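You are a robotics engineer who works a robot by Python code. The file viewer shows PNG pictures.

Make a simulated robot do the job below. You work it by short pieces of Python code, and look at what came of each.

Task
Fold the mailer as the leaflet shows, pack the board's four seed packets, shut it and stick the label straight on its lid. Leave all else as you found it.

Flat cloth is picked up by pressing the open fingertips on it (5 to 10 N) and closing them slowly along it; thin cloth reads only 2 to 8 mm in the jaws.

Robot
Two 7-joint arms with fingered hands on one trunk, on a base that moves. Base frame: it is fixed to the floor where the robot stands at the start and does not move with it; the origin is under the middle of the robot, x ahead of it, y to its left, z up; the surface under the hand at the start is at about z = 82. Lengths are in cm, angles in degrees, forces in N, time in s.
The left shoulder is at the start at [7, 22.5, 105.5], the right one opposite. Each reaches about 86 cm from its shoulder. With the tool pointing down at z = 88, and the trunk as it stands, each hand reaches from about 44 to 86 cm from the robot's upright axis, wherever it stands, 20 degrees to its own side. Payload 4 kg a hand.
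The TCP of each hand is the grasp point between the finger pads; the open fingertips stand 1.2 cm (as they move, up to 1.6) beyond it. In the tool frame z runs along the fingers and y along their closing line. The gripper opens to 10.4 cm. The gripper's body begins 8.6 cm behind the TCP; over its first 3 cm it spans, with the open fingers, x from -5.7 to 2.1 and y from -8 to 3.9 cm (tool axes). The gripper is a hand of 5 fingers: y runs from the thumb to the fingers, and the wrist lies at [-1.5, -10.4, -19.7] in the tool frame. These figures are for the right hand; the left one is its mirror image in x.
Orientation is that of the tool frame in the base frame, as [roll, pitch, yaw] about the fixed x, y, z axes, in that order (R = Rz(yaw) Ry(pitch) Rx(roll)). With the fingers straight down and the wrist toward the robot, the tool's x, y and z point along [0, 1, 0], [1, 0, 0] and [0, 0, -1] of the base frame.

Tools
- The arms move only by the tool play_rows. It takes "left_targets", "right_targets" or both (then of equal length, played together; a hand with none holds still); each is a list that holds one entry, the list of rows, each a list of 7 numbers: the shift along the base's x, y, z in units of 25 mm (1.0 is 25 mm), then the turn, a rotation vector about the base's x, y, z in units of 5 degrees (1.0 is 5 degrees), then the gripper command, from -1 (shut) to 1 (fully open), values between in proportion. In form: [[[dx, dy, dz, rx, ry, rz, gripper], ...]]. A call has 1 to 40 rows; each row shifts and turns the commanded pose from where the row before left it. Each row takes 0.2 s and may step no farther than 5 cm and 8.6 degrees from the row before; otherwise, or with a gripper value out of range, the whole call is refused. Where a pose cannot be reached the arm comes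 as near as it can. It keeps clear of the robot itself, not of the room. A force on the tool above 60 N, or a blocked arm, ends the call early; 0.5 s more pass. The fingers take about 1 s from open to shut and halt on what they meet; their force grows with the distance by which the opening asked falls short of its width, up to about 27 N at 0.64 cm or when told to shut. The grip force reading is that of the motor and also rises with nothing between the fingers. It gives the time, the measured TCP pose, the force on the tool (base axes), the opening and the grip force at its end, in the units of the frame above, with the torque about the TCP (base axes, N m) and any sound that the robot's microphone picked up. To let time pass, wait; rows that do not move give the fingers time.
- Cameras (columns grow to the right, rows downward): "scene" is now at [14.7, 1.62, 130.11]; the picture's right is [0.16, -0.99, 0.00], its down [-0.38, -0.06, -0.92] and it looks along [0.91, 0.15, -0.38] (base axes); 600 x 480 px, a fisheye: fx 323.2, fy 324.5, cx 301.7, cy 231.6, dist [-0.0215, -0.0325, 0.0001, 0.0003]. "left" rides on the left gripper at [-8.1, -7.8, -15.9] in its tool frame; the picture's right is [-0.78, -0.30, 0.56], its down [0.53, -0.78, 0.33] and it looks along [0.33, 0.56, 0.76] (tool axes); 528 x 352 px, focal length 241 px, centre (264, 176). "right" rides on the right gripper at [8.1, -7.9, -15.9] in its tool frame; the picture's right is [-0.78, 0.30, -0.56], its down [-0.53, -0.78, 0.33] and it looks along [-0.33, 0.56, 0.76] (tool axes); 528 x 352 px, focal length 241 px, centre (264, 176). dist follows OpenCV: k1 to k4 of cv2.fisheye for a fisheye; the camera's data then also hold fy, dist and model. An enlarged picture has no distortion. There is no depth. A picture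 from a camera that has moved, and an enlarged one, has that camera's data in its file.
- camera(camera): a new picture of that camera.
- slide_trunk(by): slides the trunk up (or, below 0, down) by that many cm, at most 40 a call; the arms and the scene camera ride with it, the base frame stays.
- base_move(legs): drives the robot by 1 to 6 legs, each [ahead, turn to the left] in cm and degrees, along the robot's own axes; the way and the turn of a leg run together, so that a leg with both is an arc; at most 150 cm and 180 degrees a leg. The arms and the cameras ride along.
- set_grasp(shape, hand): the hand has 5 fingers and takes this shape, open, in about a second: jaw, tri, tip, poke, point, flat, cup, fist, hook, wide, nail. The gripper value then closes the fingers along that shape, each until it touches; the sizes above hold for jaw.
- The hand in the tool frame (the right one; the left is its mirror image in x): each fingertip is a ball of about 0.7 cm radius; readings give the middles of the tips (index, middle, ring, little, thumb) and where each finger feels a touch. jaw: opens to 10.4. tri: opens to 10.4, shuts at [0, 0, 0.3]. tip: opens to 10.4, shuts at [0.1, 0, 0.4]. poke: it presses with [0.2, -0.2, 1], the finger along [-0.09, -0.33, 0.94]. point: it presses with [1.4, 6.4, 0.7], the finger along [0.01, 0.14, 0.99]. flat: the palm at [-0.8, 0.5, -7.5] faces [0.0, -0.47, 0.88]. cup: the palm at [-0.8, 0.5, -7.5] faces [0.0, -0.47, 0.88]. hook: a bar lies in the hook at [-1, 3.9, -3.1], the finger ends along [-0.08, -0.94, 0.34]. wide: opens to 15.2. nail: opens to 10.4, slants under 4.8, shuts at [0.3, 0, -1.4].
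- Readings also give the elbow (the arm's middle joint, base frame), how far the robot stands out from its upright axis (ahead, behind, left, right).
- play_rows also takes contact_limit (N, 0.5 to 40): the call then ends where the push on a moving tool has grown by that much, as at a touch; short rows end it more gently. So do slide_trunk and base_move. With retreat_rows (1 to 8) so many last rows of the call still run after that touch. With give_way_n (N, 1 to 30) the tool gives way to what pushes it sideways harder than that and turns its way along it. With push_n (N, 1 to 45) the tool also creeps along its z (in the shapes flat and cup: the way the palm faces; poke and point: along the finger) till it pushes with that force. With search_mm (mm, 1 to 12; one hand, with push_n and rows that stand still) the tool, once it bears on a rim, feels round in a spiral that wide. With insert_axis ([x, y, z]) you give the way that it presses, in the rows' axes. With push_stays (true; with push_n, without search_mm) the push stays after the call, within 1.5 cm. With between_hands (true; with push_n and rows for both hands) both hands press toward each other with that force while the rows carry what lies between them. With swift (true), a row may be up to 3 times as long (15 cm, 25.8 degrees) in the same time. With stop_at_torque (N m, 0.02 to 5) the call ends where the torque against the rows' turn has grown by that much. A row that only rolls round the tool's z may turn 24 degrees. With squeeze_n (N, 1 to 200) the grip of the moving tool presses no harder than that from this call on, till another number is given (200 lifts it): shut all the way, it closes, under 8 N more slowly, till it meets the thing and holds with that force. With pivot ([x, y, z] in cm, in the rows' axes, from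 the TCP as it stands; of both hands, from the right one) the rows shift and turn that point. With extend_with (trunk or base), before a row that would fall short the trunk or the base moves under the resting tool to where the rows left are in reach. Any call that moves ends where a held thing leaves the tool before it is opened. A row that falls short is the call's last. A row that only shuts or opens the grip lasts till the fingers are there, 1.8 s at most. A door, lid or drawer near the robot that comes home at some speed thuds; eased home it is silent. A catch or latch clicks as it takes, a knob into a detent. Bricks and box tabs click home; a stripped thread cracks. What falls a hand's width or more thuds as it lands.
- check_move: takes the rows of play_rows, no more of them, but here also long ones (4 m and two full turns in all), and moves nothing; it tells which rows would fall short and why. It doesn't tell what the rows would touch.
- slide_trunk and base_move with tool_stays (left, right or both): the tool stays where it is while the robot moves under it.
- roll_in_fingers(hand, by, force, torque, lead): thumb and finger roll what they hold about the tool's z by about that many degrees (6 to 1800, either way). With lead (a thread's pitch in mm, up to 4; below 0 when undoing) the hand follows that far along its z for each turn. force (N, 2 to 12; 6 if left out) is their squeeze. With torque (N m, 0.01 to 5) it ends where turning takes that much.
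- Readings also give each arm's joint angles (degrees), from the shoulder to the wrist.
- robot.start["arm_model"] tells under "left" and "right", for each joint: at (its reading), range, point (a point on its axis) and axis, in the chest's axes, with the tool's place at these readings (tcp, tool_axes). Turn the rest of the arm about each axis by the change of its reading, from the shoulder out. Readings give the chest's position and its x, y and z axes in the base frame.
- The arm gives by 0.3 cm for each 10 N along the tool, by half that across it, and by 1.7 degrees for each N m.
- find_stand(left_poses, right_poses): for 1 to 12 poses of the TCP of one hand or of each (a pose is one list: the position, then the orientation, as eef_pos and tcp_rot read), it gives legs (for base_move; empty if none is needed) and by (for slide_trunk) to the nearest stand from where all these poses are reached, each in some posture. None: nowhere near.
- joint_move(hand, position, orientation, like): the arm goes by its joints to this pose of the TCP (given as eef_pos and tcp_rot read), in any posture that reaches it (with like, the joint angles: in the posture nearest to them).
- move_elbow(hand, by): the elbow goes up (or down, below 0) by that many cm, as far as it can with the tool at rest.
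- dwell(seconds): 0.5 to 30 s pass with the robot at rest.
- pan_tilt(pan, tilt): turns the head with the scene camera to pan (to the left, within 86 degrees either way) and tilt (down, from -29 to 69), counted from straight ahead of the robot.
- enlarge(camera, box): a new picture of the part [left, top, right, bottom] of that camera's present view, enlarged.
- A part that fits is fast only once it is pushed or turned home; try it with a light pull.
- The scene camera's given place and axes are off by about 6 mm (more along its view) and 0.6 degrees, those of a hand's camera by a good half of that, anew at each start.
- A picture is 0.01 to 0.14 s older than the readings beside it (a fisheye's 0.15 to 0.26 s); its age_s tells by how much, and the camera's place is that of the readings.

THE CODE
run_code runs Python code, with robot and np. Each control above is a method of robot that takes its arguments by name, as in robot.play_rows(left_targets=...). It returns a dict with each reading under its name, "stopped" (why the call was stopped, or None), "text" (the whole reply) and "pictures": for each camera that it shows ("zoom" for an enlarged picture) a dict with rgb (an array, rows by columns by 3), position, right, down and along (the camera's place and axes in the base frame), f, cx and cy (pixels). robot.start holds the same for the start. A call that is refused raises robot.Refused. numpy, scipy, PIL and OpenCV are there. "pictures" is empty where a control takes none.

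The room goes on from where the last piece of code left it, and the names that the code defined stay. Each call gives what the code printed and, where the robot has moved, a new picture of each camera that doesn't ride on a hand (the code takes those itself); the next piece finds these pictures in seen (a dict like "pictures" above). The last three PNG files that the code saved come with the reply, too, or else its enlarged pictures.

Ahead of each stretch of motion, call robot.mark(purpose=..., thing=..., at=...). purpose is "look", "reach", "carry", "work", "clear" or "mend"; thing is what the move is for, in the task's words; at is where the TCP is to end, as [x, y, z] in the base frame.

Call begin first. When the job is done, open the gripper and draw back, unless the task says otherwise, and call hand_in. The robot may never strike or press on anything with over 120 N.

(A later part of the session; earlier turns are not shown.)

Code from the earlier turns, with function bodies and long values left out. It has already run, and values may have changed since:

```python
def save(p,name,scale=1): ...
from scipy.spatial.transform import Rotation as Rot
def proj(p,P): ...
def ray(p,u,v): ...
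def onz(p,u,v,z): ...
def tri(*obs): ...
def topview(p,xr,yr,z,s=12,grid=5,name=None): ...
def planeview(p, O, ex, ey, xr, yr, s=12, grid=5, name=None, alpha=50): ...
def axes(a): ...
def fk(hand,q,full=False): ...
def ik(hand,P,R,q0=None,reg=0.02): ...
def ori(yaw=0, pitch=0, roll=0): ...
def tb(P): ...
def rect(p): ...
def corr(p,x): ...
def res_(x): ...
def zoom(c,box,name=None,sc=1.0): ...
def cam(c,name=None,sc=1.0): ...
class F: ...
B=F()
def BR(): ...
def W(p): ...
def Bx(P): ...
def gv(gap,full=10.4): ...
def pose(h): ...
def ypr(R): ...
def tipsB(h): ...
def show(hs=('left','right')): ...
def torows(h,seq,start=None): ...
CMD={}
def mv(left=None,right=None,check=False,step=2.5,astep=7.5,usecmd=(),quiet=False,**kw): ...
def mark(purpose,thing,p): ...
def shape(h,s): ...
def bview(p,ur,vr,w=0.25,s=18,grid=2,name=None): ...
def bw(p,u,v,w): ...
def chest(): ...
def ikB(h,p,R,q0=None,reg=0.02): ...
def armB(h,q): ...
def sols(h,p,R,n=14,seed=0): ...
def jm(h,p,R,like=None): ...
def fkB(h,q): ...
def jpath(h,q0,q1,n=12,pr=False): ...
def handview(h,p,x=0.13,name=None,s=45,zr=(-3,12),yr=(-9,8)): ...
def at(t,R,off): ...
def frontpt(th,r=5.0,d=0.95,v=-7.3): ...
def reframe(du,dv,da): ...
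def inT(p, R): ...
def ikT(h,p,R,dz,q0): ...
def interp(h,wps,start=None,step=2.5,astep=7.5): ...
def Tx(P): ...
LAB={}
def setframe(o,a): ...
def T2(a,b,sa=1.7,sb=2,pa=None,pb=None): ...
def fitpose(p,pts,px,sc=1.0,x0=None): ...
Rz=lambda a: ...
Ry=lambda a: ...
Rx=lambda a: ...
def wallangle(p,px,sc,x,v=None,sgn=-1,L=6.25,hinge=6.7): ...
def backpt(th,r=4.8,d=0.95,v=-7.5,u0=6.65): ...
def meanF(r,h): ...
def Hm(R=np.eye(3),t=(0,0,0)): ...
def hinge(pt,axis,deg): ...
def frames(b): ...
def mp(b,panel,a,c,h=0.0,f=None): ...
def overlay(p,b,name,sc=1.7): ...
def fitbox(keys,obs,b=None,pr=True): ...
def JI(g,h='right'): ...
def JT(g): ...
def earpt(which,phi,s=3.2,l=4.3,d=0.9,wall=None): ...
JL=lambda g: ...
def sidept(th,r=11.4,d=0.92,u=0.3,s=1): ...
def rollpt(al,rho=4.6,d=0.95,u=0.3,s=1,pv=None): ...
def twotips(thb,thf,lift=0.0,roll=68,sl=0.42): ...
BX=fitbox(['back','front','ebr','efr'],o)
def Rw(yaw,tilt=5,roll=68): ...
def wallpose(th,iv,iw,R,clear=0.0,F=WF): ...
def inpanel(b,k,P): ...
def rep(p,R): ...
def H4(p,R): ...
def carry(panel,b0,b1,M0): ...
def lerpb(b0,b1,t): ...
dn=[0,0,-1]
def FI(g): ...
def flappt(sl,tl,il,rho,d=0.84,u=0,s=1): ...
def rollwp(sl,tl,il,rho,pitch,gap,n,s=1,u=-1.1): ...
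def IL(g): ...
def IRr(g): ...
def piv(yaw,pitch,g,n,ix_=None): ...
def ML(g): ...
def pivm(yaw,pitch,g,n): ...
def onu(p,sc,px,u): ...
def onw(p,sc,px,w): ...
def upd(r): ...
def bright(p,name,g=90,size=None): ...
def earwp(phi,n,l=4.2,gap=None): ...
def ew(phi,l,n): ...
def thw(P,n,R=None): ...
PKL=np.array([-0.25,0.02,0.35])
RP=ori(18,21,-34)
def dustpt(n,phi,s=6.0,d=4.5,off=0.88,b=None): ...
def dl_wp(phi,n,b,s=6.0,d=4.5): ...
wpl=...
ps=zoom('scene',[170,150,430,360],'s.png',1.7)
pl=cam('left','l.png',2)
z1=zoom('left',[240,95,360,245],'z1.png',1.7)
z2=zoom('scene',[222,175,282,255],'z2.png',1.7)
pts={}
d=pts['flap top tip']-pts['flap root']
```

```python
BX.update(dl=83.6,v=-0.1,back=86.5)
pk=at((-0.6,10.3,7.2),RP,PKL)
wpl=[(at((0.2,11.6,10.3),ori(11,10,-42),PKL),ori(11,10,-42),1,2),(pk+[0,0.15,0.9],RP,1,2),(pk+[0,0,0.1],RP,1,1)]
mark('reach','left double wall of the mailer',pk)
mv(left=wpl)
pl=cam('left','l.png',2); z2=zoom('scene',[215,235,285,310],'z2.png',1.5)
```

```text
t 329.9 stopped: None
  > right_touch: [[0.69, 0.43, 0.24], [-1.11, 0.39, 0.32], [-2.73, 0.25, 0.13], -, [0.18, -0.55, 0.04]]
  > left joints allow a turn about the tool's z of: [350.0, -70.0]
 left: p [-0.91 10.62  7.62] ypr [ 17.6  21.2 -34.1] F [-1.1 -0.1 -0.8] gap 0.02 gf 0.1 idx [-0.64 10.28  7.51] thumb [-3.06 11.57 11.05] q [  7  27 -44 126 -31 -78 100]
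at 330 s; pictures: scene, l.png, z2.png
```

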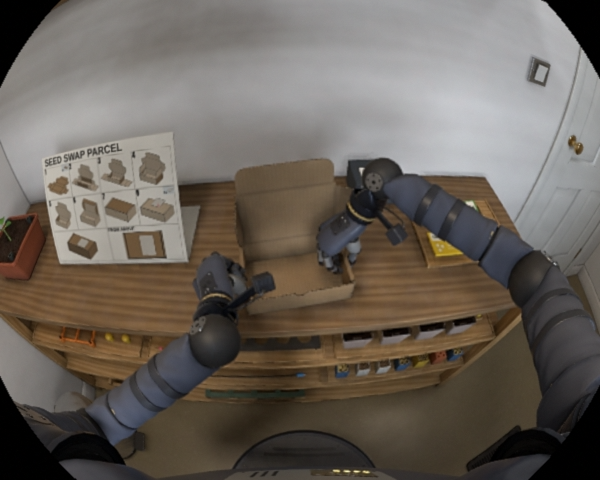

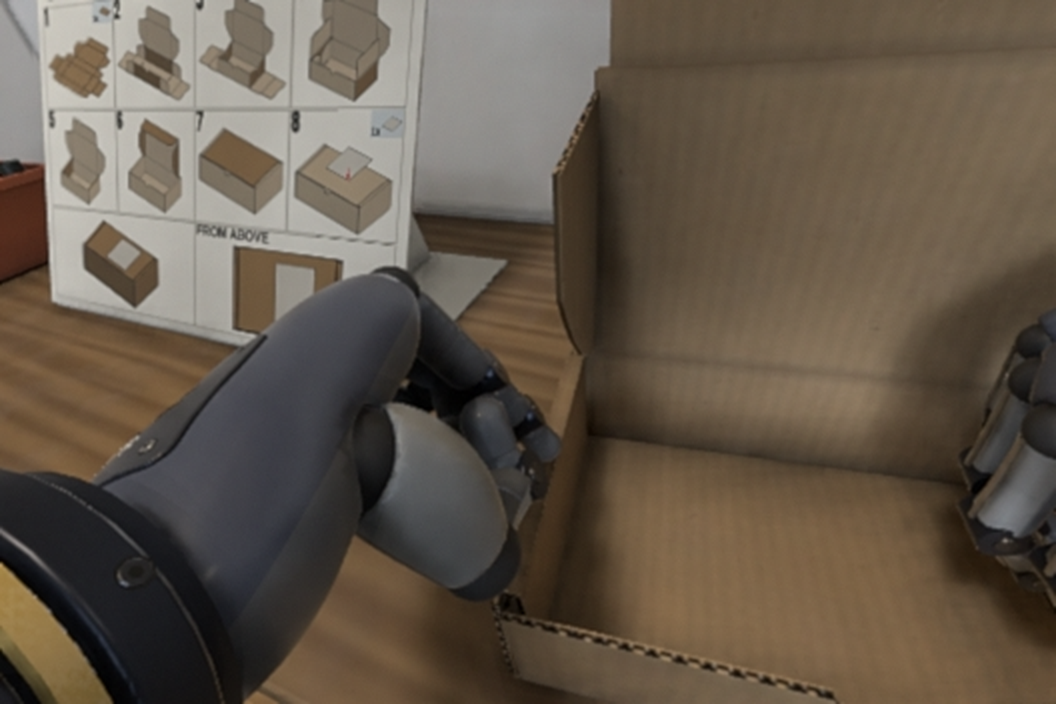

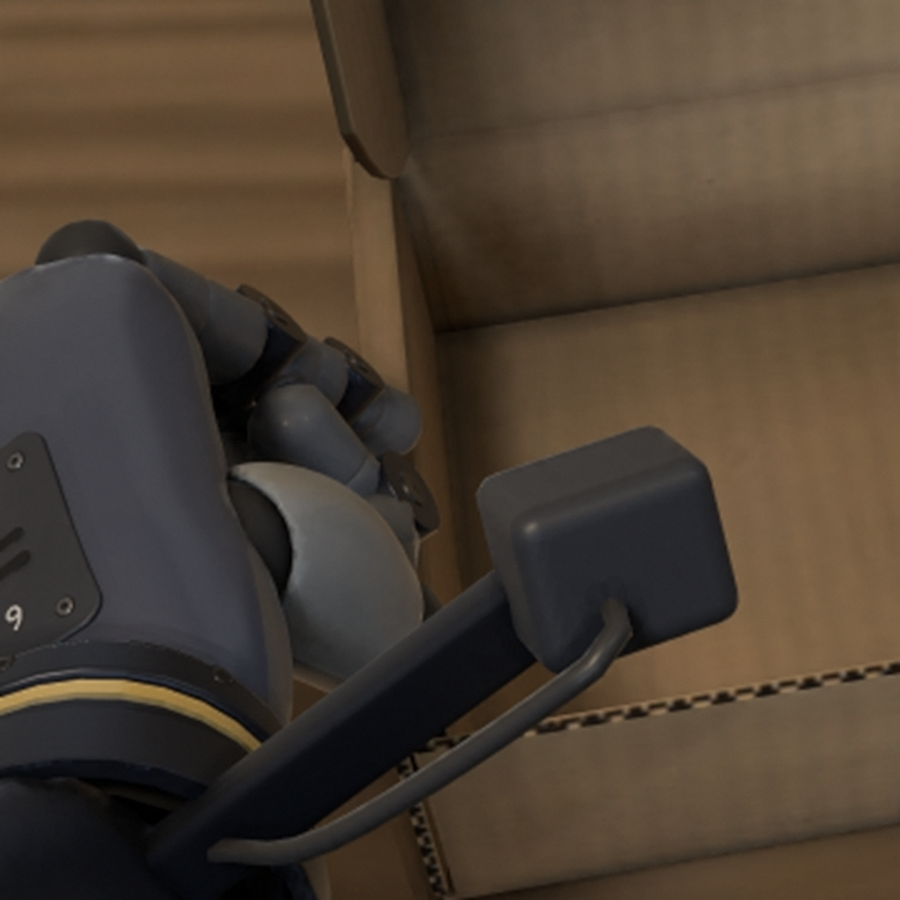

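```python
p,R=pose('left')
mark('work','left double wall of the mailer',p+[0,-0.15,-0.6])
mv(left=[(p+[0.05,-0.18,-0.3],R,1,1),(None,None,1,5)],push_n=24,insert_axis=dn,push_stays=True)
pl=cam('left','l.png',2); z2=zoom('scene',[215,235,285,310],'z2.png',1.5)
```

```text
t 331.6 stopped: None
  > left_mean force: [-2.19, 1.73, 21.23]
  > left_still pressing with: 24
  > left_touch: [[0.36, 0.18, 0.9], -, -, -, -]
  > right_mean force: [-0.21, -1.98, 18.3]
  > right_touch: [[0.73, 0.55, 0.19], [-1.04, 0.45, 0.24], [-2.75, 0.29, 0.05], -, [0.18, -0.54, 0.09]]
  > left joints allow a turn about the tool's z of: [350.0, -70.0]
 left: p [-0.93 10.41  7.35] ypr [ 17.   22.4 -35. ] F [-2.   0.4 23.2] gap 0.02 gf 0.1 idx [-0.81 10.01  7.38] thumb [-3.16 11.4  10.72] q [  6  27 -44 125 -32 -76 101]
at 332 s; pictures: scene, l.png, z2.png
```

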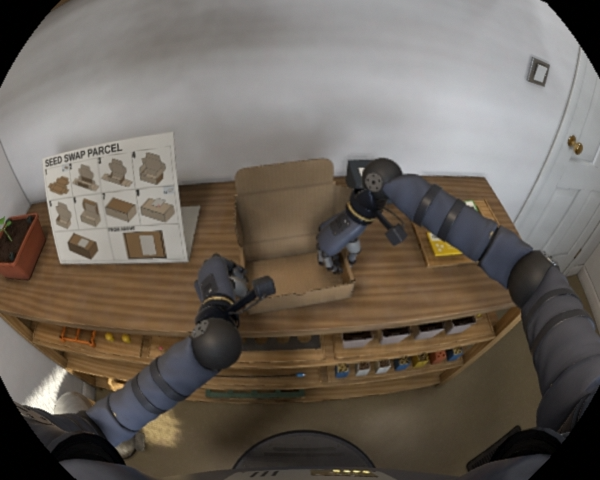

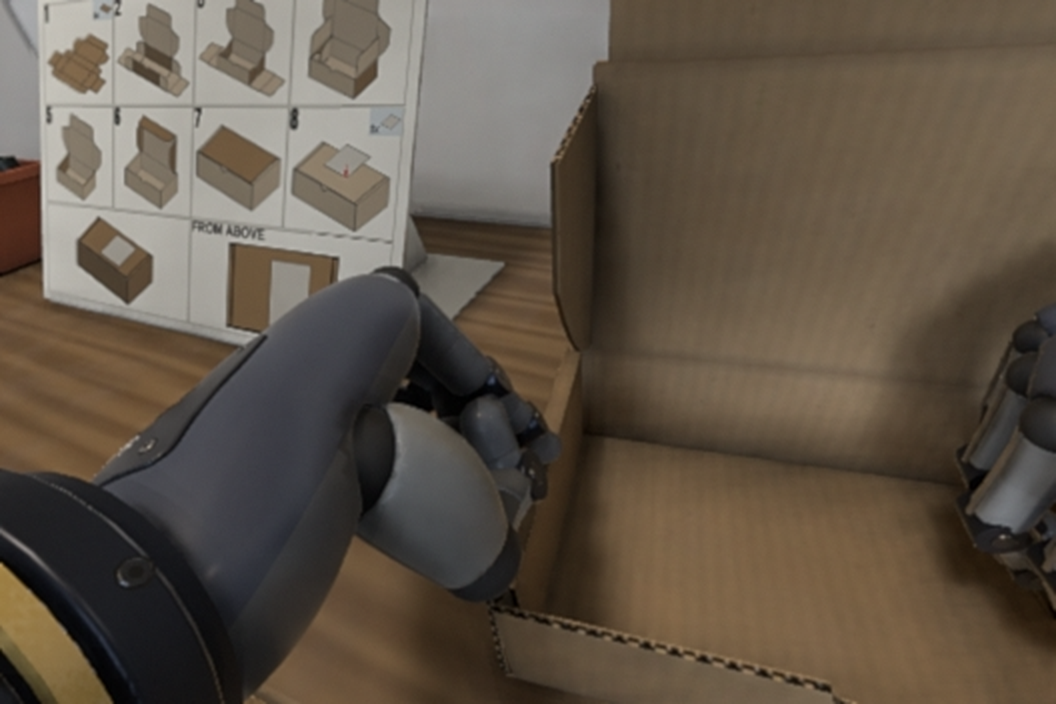

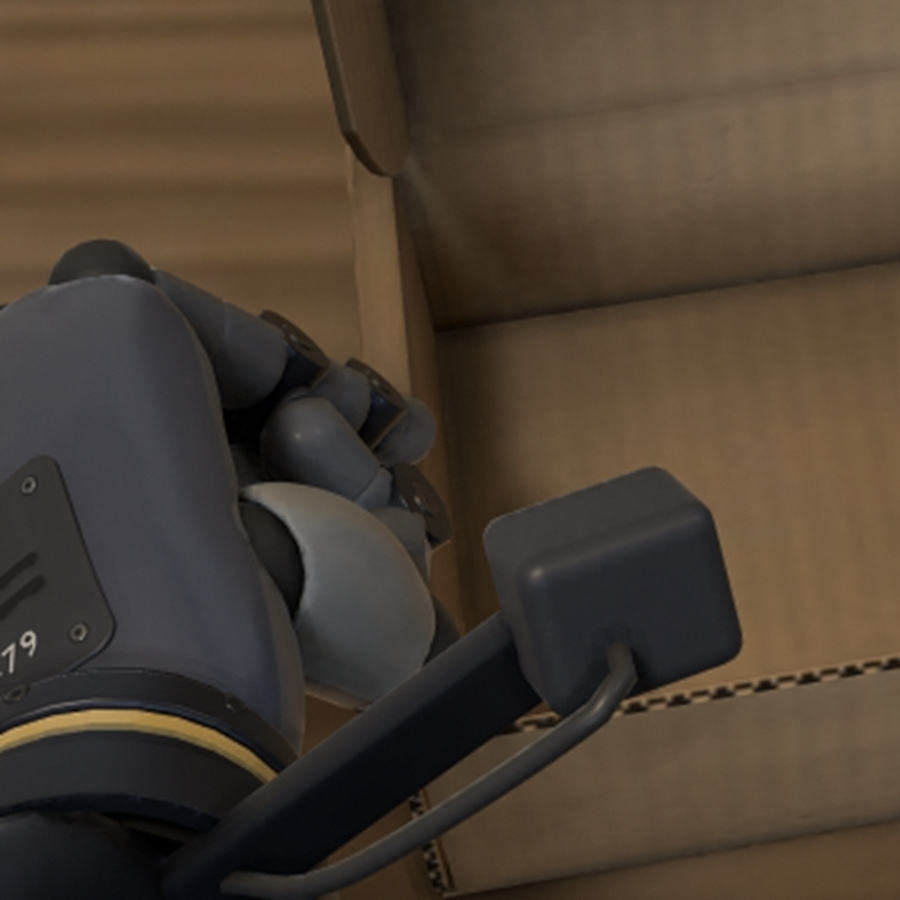

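```python
z=zoom('left',[235,205,325,320],'z.png',1.7); bright(z,'z.png',110,(1056,704))
z2=zoom('left',[232,280,292,320],'z2.png',1.7); bright(z2,'z2.png',130,(1056,704))
z3=zoom('right',[280,0,420,120],'z3.png',1.7); bright(z3,'z3.png',100,(1056,704))
```

```text
at 332 s; pictures: z.png, z2.png, z3.png
```

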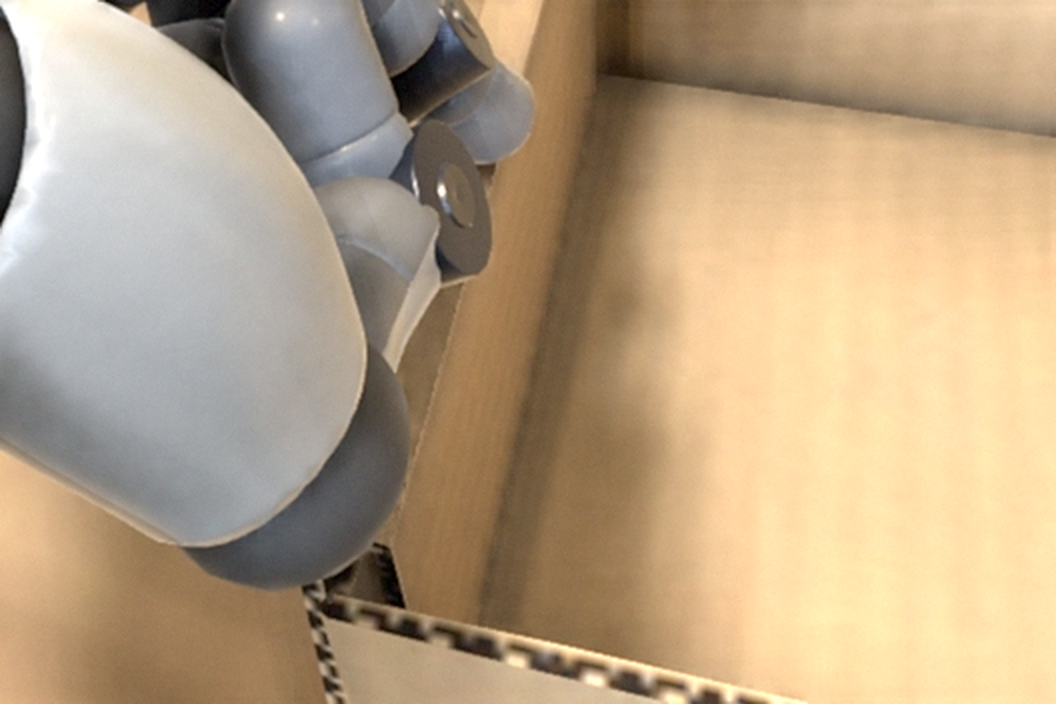

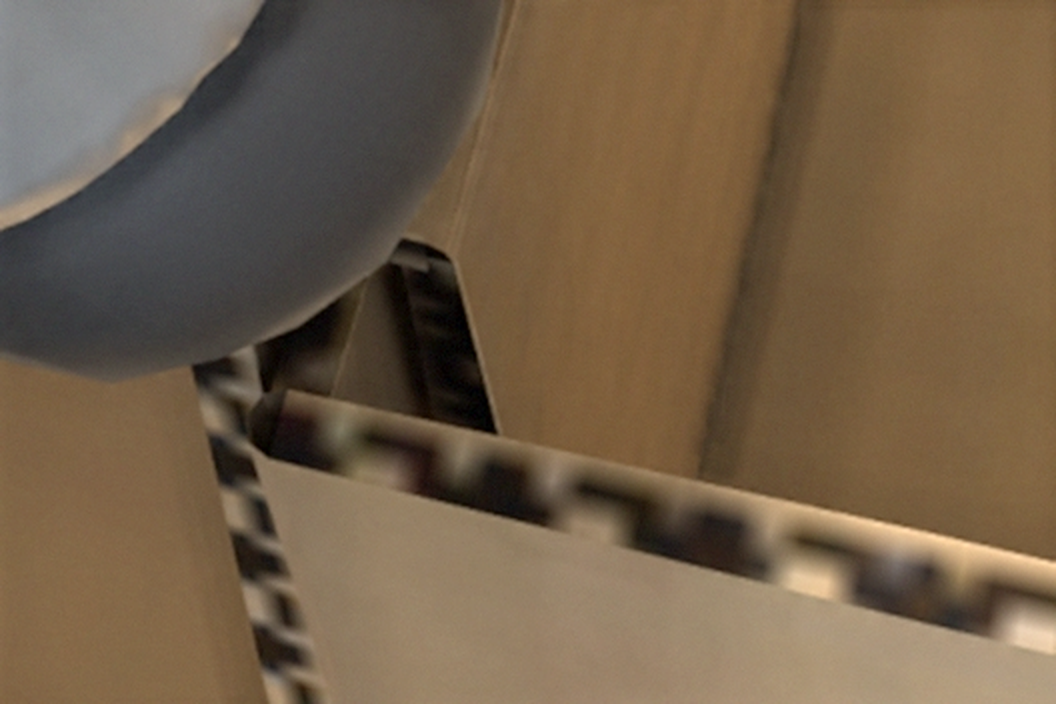

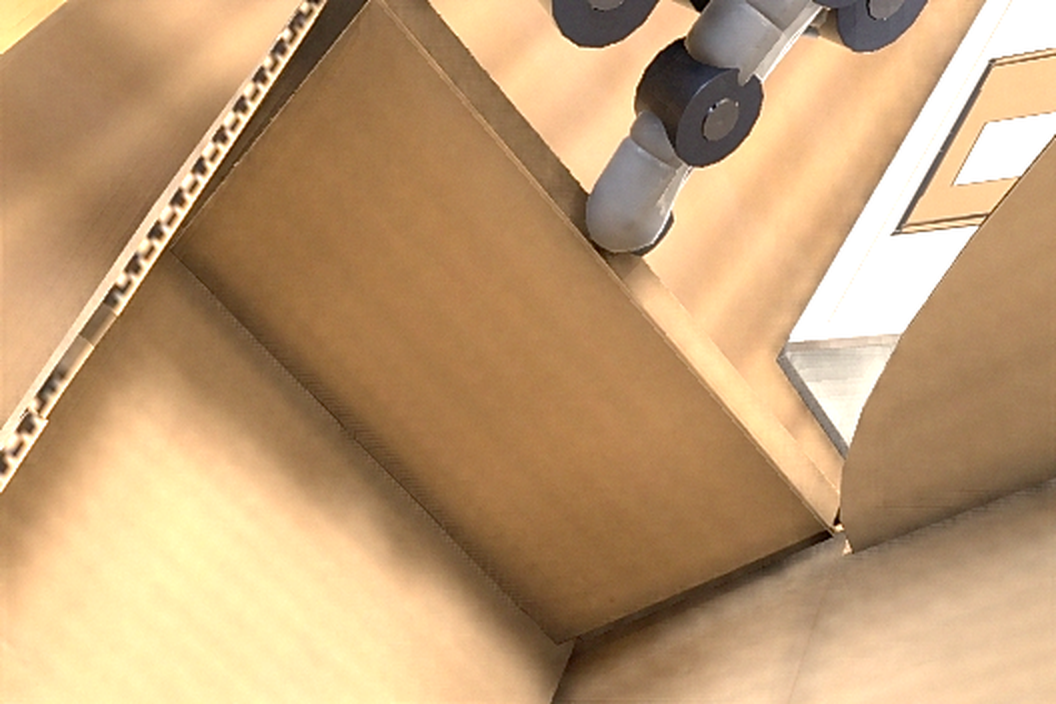

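```python
def THJ(g): return np.array([0,-g/2-0.7,0.25])
def slerp(Ra,Rb,t): return Rot.from_rotvec(Rot.from_matrix(Rb@Ra.T).as_rotvec()*t).as_matrix()@Ra
print('label corners',{k:np.round(Bx(v),1) for k,v in LAB.items()})
RD70=ori(0,0,68); pr0,Rr0=pose('right'); pr1,Rr1=CMD['right']
tS=dustpt('r',0,6.3,4.7,1.7)
pS=at(tS,RD70,THJ(7)); print(tS,pS)
wpr=[(pr0+[0,0,0.15],Rr1,-1,1),(pr0+[0,0,0.3],Rr1,gv(3.6),2),(pr0+[-0.2,-0.3,6.3],Rr1,gv(3.6),3),((-1.3,-17,11.5),slerp(Rr1,RD70,0.42),gv(5),6),((5.5,-19.5,13),slerp(Rr1,RD70,0.82),gv(7),6),(pS+[-0.6,-2.6,0],RD70,gv(7),3),(pS,RD70,gv(7),2)]
def dr_wp(phi,n,s=6.2,d=4.5,g=7,b=None,R=RD70): return (at(dustpt('r',phi,s,d,0.9,b),R,THJ(g)),R,gv(g),n)
stroke=[dr_wp(a,1) for a in (4,16,30,45,60,75,90,105,120)]+[((7.0,-5.4,14),RD70,-1,4)]
mv(right=wpr+stroke,usecmd=('right',),check=True)
```

```text
label corners {'nl': array([ 16.3, -21.3,   7. ]), 'nr': array([ 15.3, -28.9,   7.2]), 'fr': array([ 25.1, -30.1,   7.4]), 'fl': array([ 26.1, -22.5,   7.4])}
[  9.16604076 -14.4         12.61271594] [ 13.36604076 -14.63179596  12.70636759]
36 rows: every row is in reach
right fingertips at the last pose, as now bent (base frame): [[65.3, 17.5, 96.6], [65.2, 16.8, 95.0], [65.0, 15.9, 93.6], [64.8, 14.3, 92.5], [63.5, 17.6, 96.2]]
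at 332 s; pictures: scene
```

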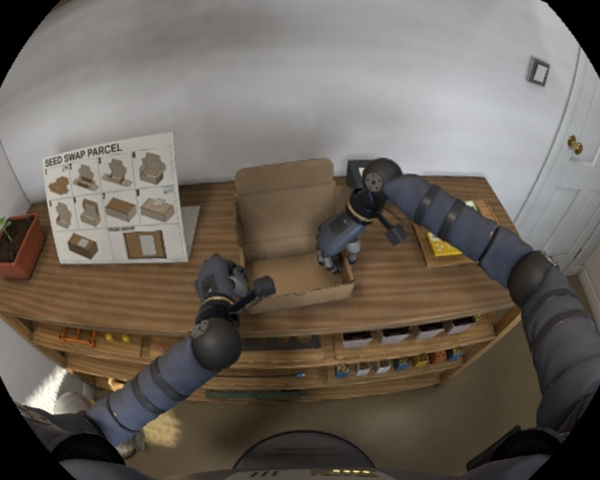

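```python
RD70=ori(0,0,65)
tS=dustpt('r',0,6.9,4.7,1.7); pS=at(tS,RD70,THJ(4.5))
wpr=[(pr0+[0,0,0.15],Rr1,-1,1),(pr0+[0,0,0.3],Rr1,gv(3.6),2),(pr0+[-0.2,-0.3,6.3],Rr1,gv(3.6),3),((-1.3,-17,12),slerp(Rr1,RD70,0.42),gv(4.5),6),((5.5,-19.0,13.6),slerp(Rr1,RD70,0.82),gv(4.5),6),(pS+[-0.5,-2.6,0.2],RD70,gv(4.5),3),(pS,RD70,gv(4.5),2)]
mark('reach','right dust flap of the mailer',pS)
mv(right=wpr,usecmd=('right',))
ps=zoom('scene',[170,150,430,360],'s.png',1.7); pl=cam('left','l.png',2); pr=cam('right','r.png',2)
overlay(ps,BX,'s.png',1.7); overlay(pr,BX,'r.png',2)
```

```text
t 337.7 stopped: None
  > left_still pressing with: 24
  > left_touch: [[0.19, -0.08, 0.85], -, -, -, -]
  > right joints allow a turn about the tool's z of: [100.0, -40.0]
 right: p [ 12.11 -14.71  13.49] ypr [ 0.   0.2 65. ] F [ 0.2 -0.5  0.2] gap 4.46 gf 0.1 idx [ 15.09 -14.05  13.84] thumb [  9.   -14.43  13.28] q [ 51  29 -47  59 115 -48   1]
at 338 s; pictures: scene, l.png, s.png, r.png
```

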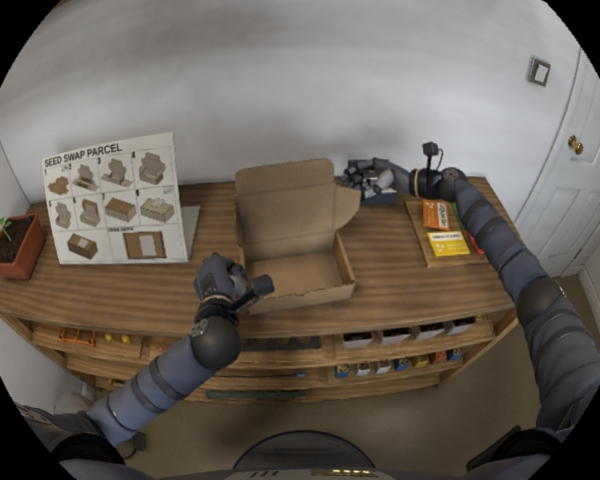

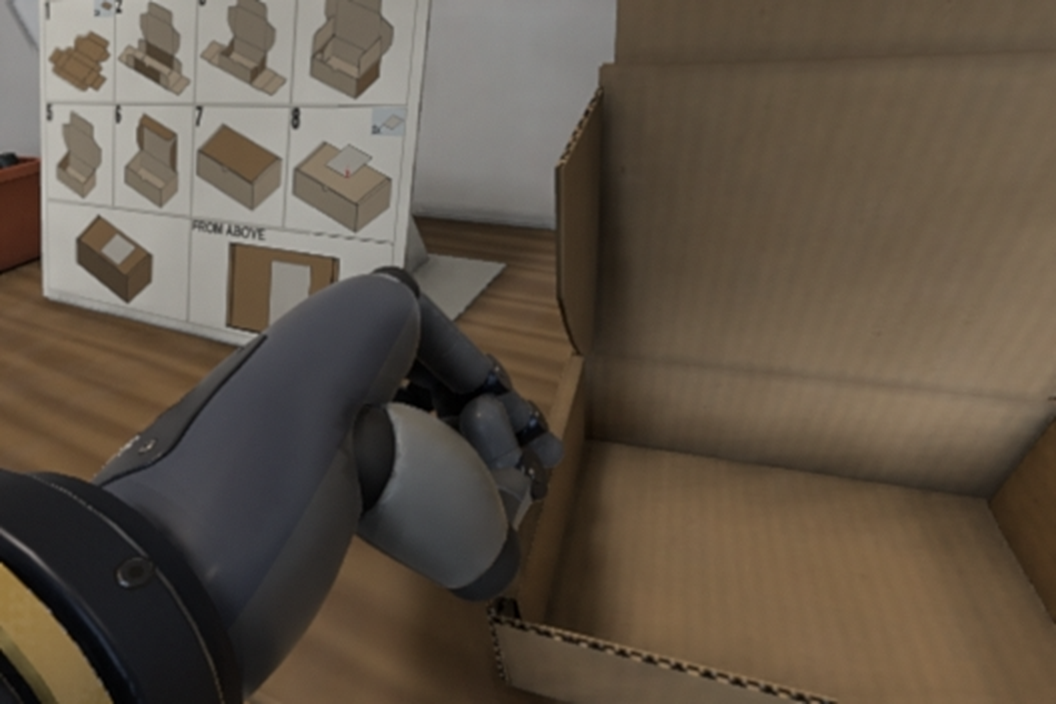

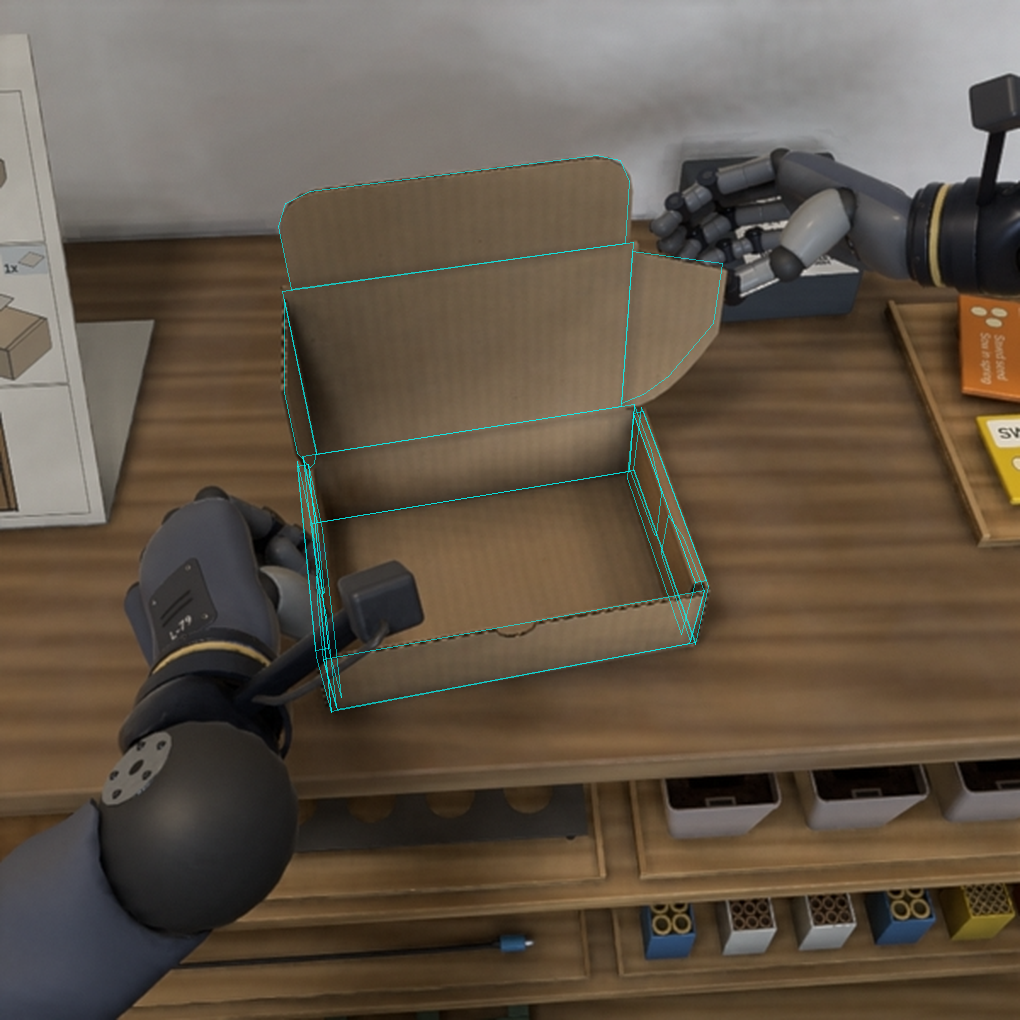

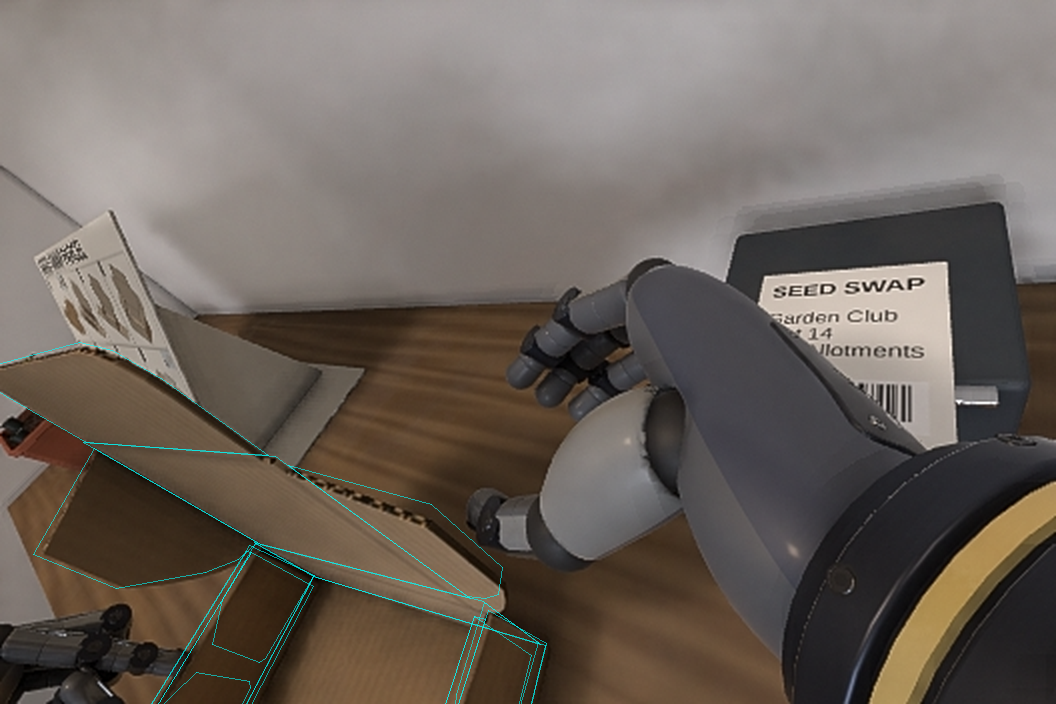

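```python
BX.update(back=87.5)
wpr=[dr_wp(a,1,s,4.5,g,R=RD70) for a,s,g in ((4,6.8,4.5),(16,6.8,4.5),(30,6.8,5.0),(45,6.8,5.7),(60,6.9,6.4),(75,7.0,7),(90,7.1,7),(105,7.2,7),(120,7.3,6.9),(137,7.4,5.6),(153,7.5,3.9))]
wpr+=[((7.05,-5.6,14.05),RD70,gv(1.8),1),((7.05,-5.55,14.05),RD70,-1,2)]
for w in wpr: print(np.round(w[0],2))
mark('work','right dust flap of the mailer',wpr[-1][0])
mv(right=wpr)
ps=zoom('scene',[170,150,430,360],'s.png',1.7); pl=cam('left','l.png',2); pr=cam('right','r.png',2)
overlay(ps,dict(BX,dr=178),'s.png',1.7)
```

```text
[ 10.8  -14.48  13.31]
[  9.85 -14.5   13.35]
[  9.   -14.27  13.4 ]
[  8.28 -13.74  13.44]
[  7.73 -12.96  13.58]
[  7.37 -11.96  13.71]
[  6.99 -10.83  13.83]
[ 6.91 -9.63 13.93]
[ 7.1  -8.46 14.02]
[ 7.07 -7.25 14.1 ]
[ 7.11 -6.33 14.16]
[ 7.05 -5.6  14.05]
[ 7.05 -5.55 14.05]
t 342.5 stopped: None
  > left_still pressing with: 24
  > left_touch: [[0.17, -0.52, 0.7], -, -, -, -]
  > right joints allow a turn about the tool's z of: [130.0, -80.0]
 right: p [ 7.18 -5.68 14.  ] ypr [ 0.1  0.2 65. ] F [-0.2 -0.8  0.1] gap 0.01 gf 26.8 idx [ 7.68 -5.1  14.39] thumb [ 7.33 -5.69 13.77] q [ 47  34 -56  83 102 -32  23]
at 342 s; pictures: scene, l.png, r.png, s.png
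```

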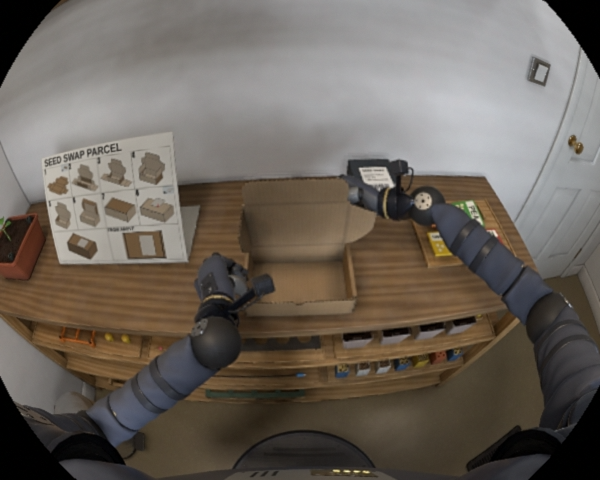

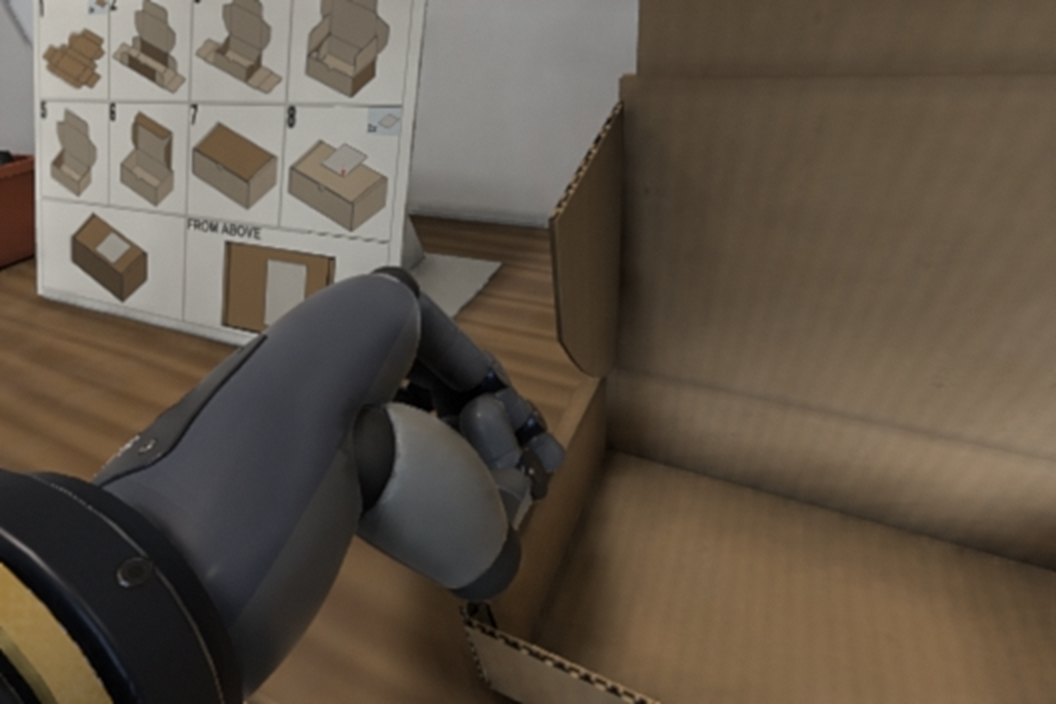

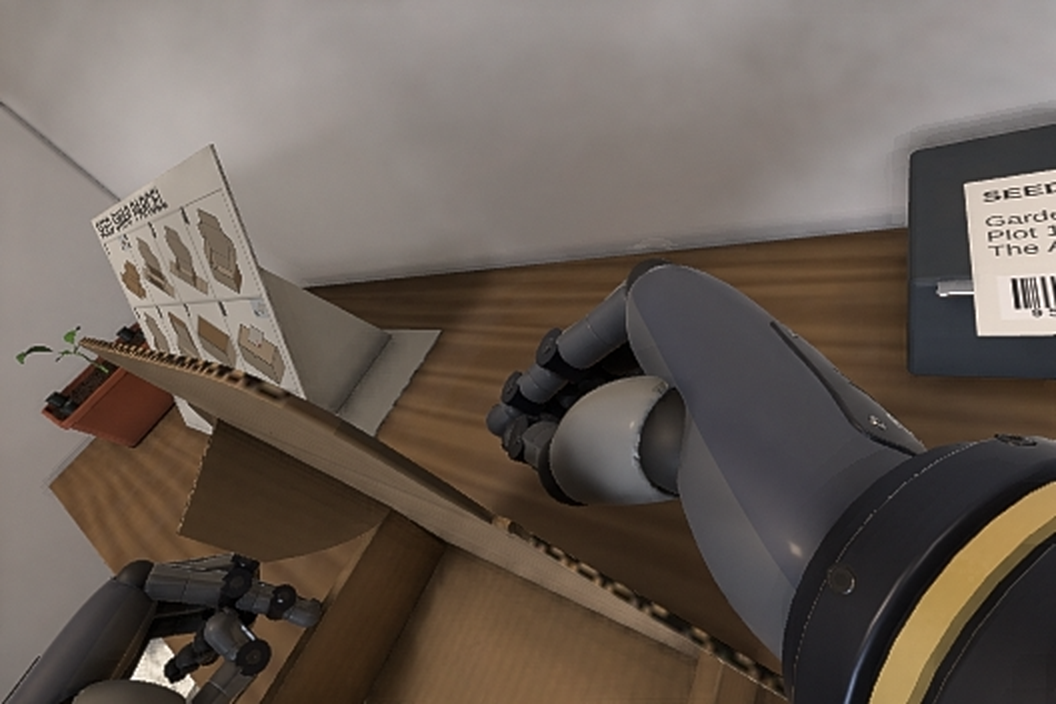

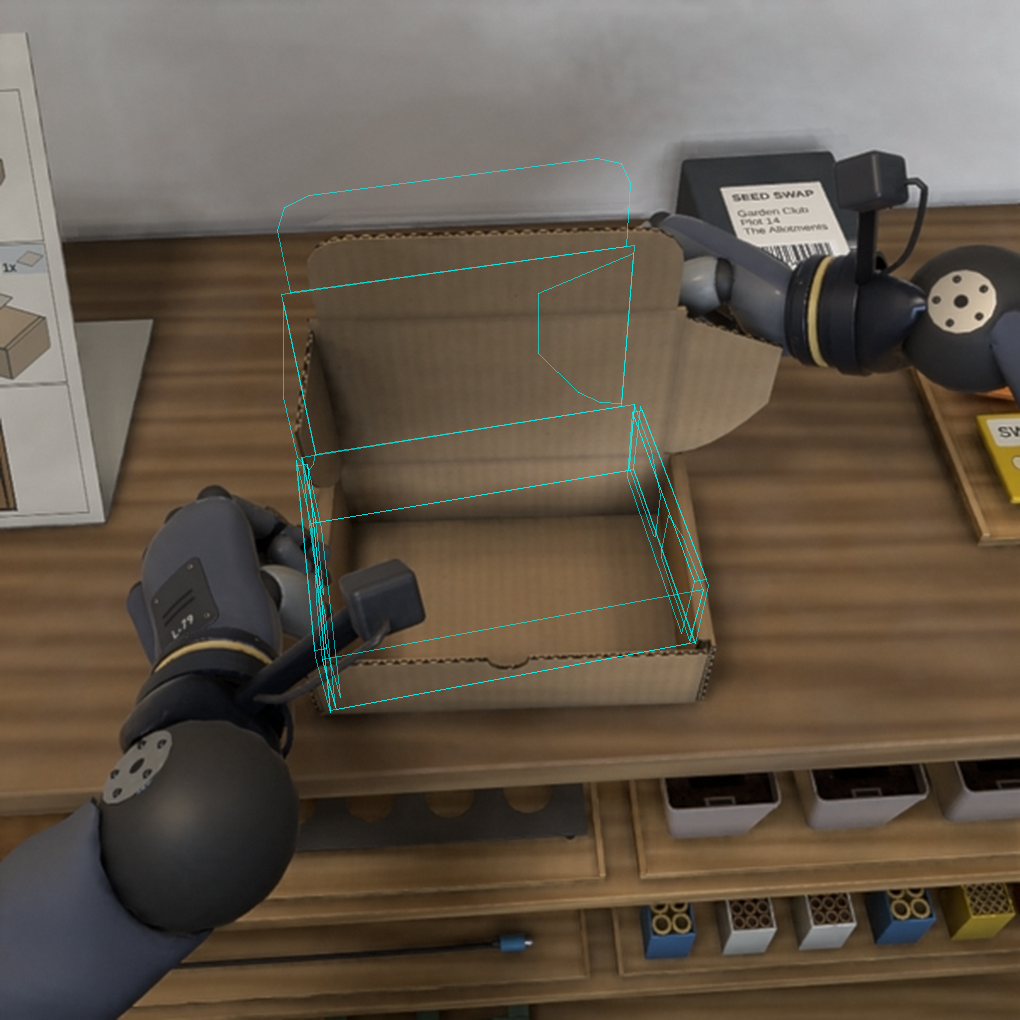

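```python
obs=[(ps,1.7,'front',(-6.7,-10.45,-0.14),(699,702)),(ps,1.7,'front',(-6.7,10.45,-0.14),(326,713)),(ps,1.7,'front',(-13,-10.45),(710,651)),(ps,1.7,'floor',(6.56,10.0,0.14),(345,520)),(ps,1.7,'floor',(6.56,-10.0,0.14),(657,516)),
(ps,1.7,'lid',(25.85,9.6),(311,319)),(ps,1.7,'lid',(25.85,-9.6),(687,308)),(ps,1.7,'dr',(23.35,-15),(783,348)),(ps,1.7,'back',(13,-10.45),(675,453)),
(pl,2,'lid',(25.85,9.6),(622,75)),(pl,2,'dl',(23.35,15),(552,216)),(pl,2,'floor',(6.56,10.0,0.14),(607,449)),(pl,2,'dl',(18.8,15),(561,341)),(pr,2,'lid',(25.85,-9.6),(497,520)),(pr,2,'dl',(23.35,15),(180,533))]
b=fitbox(['u','v','yaw','front','back','lid','dl','dr'],obs,dict(BX,yaw=-10,u=-2)); BX.update(b)
overlay(ps,BX,'s.png',1.7); overlay(pr,BX,'r.png',2)
show()
```

```text
{'u': -1.92, 'v': -0.49, 'yaw': -9.75, 'front': 86.24, 'back': 90.77, 'lid': 4.26, 'dl': 83.65, 'dr': 7.49} res cm [0.33 0.11 0.12 0.3  0.27 0.1  0.07 0.02 0.15 0.17 0.03 0.42 0.15 0.68
 0.17]
t 342.5 stopped: None
  > left_still pressing with: 24
  > left_touch: [[0.17, -0.52, 0.7], -, -, -, -]
  > right joints allow a turn about the tool's z of: [130.0, -80.0]
 left: p [-0.56 10.3   7.31] ypr [ 17.2  22.1 -35.6] F [ 2.2 -0.1 24.9] gap 0.02 gf 0.0 idx [-0.89  9.86  7.3 ] thumb [-2.78 11.33 10.67] q [  6  27 -44 125 -32 -76 101]
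 right: p [ 7.18 -5.68 14.  ] ypr [ 0.1  0.2 65. ] F [-0.2 -0.8  0.1] gap 0.01 gf 26.8 idx [ 7.68 -5.1  14.39] thumb [ 7.33 -5.69 13.77] q [ 47  34 -56  83 102 -32  23]
at 342 s; pictures: s.png, r.png
```

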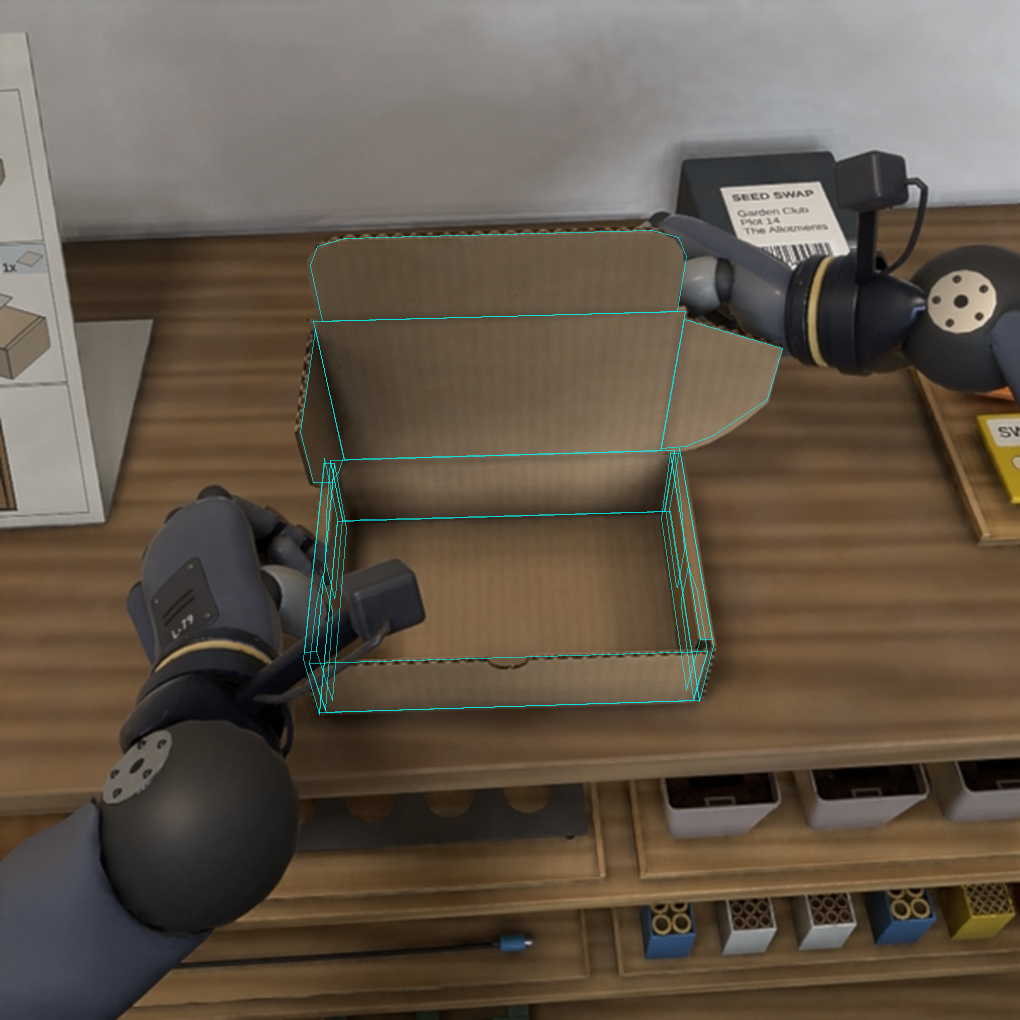

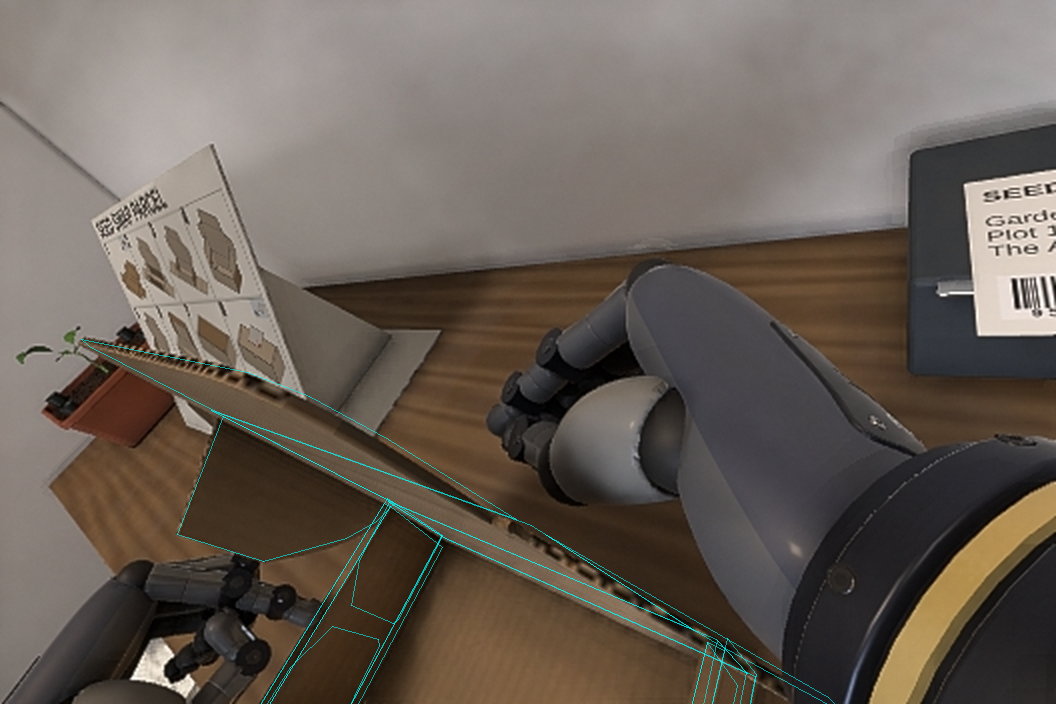

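```python
reframe(BX['u'],BX['v'],BX['yaw']); BX.update(u=0,v=0,yaw=0)
pL,RL=pose('left'); pR,RR=pose('right'); print(pL,ypr(RL),pR,ypr(RR),B.a)
RFl=ori(8,12,-24)
b0=dict(BX,back=88.5,lid=0)
pS=at(dustpt('r',0,6.6,4.9,1.8,b0),RD70,THJ(4.5))
pF=at((1.0,-1.2,1.45),RFl,PKL)
wpl=[(pL+[0,0,1.2],RL,1,1),(pL+[-0.6,-0.6,3.2],RL,1,1),((-0.6,3.5,10.0),slerp(RL,RFl,0.5),1,3),(pF+[0,0.6,6.2],RFl,1,3),(pF+[0,0,0.9],RFl,1,3)]
wpr=[(pR+[2.6,-1.5,0],RR,-1,2),(pS+[0.8,1.5,0.2],RD70,gv(1.5),4),(pS,RD70,gv(4.5),3)]
mv(left=wpl,right=wpr,check=True)
mark('mend','right dust flap of the mailer',pS)
mv(left=wpl,right=wpr)
ps=zoom('scene',[170,150,430,360],'s.png',1.7); pl=cam('left','l.png',2); pr=cam('right','r.png',2)
overlay(ps,b0,'s.png',1.7); overlay(pr,b0,'r.png',2)
```

```text
[-0.48537671 10.86596181  7.31      ] [ 27.   22.1 -35.6] [ 9.84757985 -3.58131159 14.        ] [ 9.9  0.2 65. ] -19.76057994941567
11 rows: every row is in reach
left fingertips at the last pose, as now bent (base frame): [[56.1, 22.4, 83.3], [55.9, 25.4, 87.1], [55.8, 27.2, 87.1], [55.7, 28.6, 87.2], [55.8, 23.8, 87.1]]
right fingertips at the last pose, as now bent (base frame): [[63.2, 6.3, 95.4], [62.9, 5.5, 93.9], [62.5, 4.7, 92.5], [62.0, 3.0, 91.6], [62.7, 5.8, 94.8]]
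t 345.9 stopped: None
  > left_touch: [[0.28, 0.17, 0.91], -, -, -, -]
  > left joints allow a turn about the tool's z of: [360.0, -50.0]
  > right joints allow a turn about the tool's z of: [130.0, -80.0]
 left: p [ 0.71 -0.55  1.26] ypr [  8.2  11.1 -22.7] F [ 0.2 -1.   3.3] gap 0.02 gf 0.0 idx [ 0.81 -0.81  1.08] thumb [-0.5   0.23  5.16] q [ 19  18 -52 109 -12 -70  79]
 right: p [ 11.73 -14.44  13.05] ypr [ 0.1 -0.2 64.9] F [ 0.4  0.5 -0.1] gap 4.15 gf 0.0 idx [ 14.66 -13.81  13.37] thumb [  8.69 -14.17  12.83] q [ 41  43 -48  82 108 -32  18]
at 346 s; pictures: scene, l.png, s.png, r.png
```

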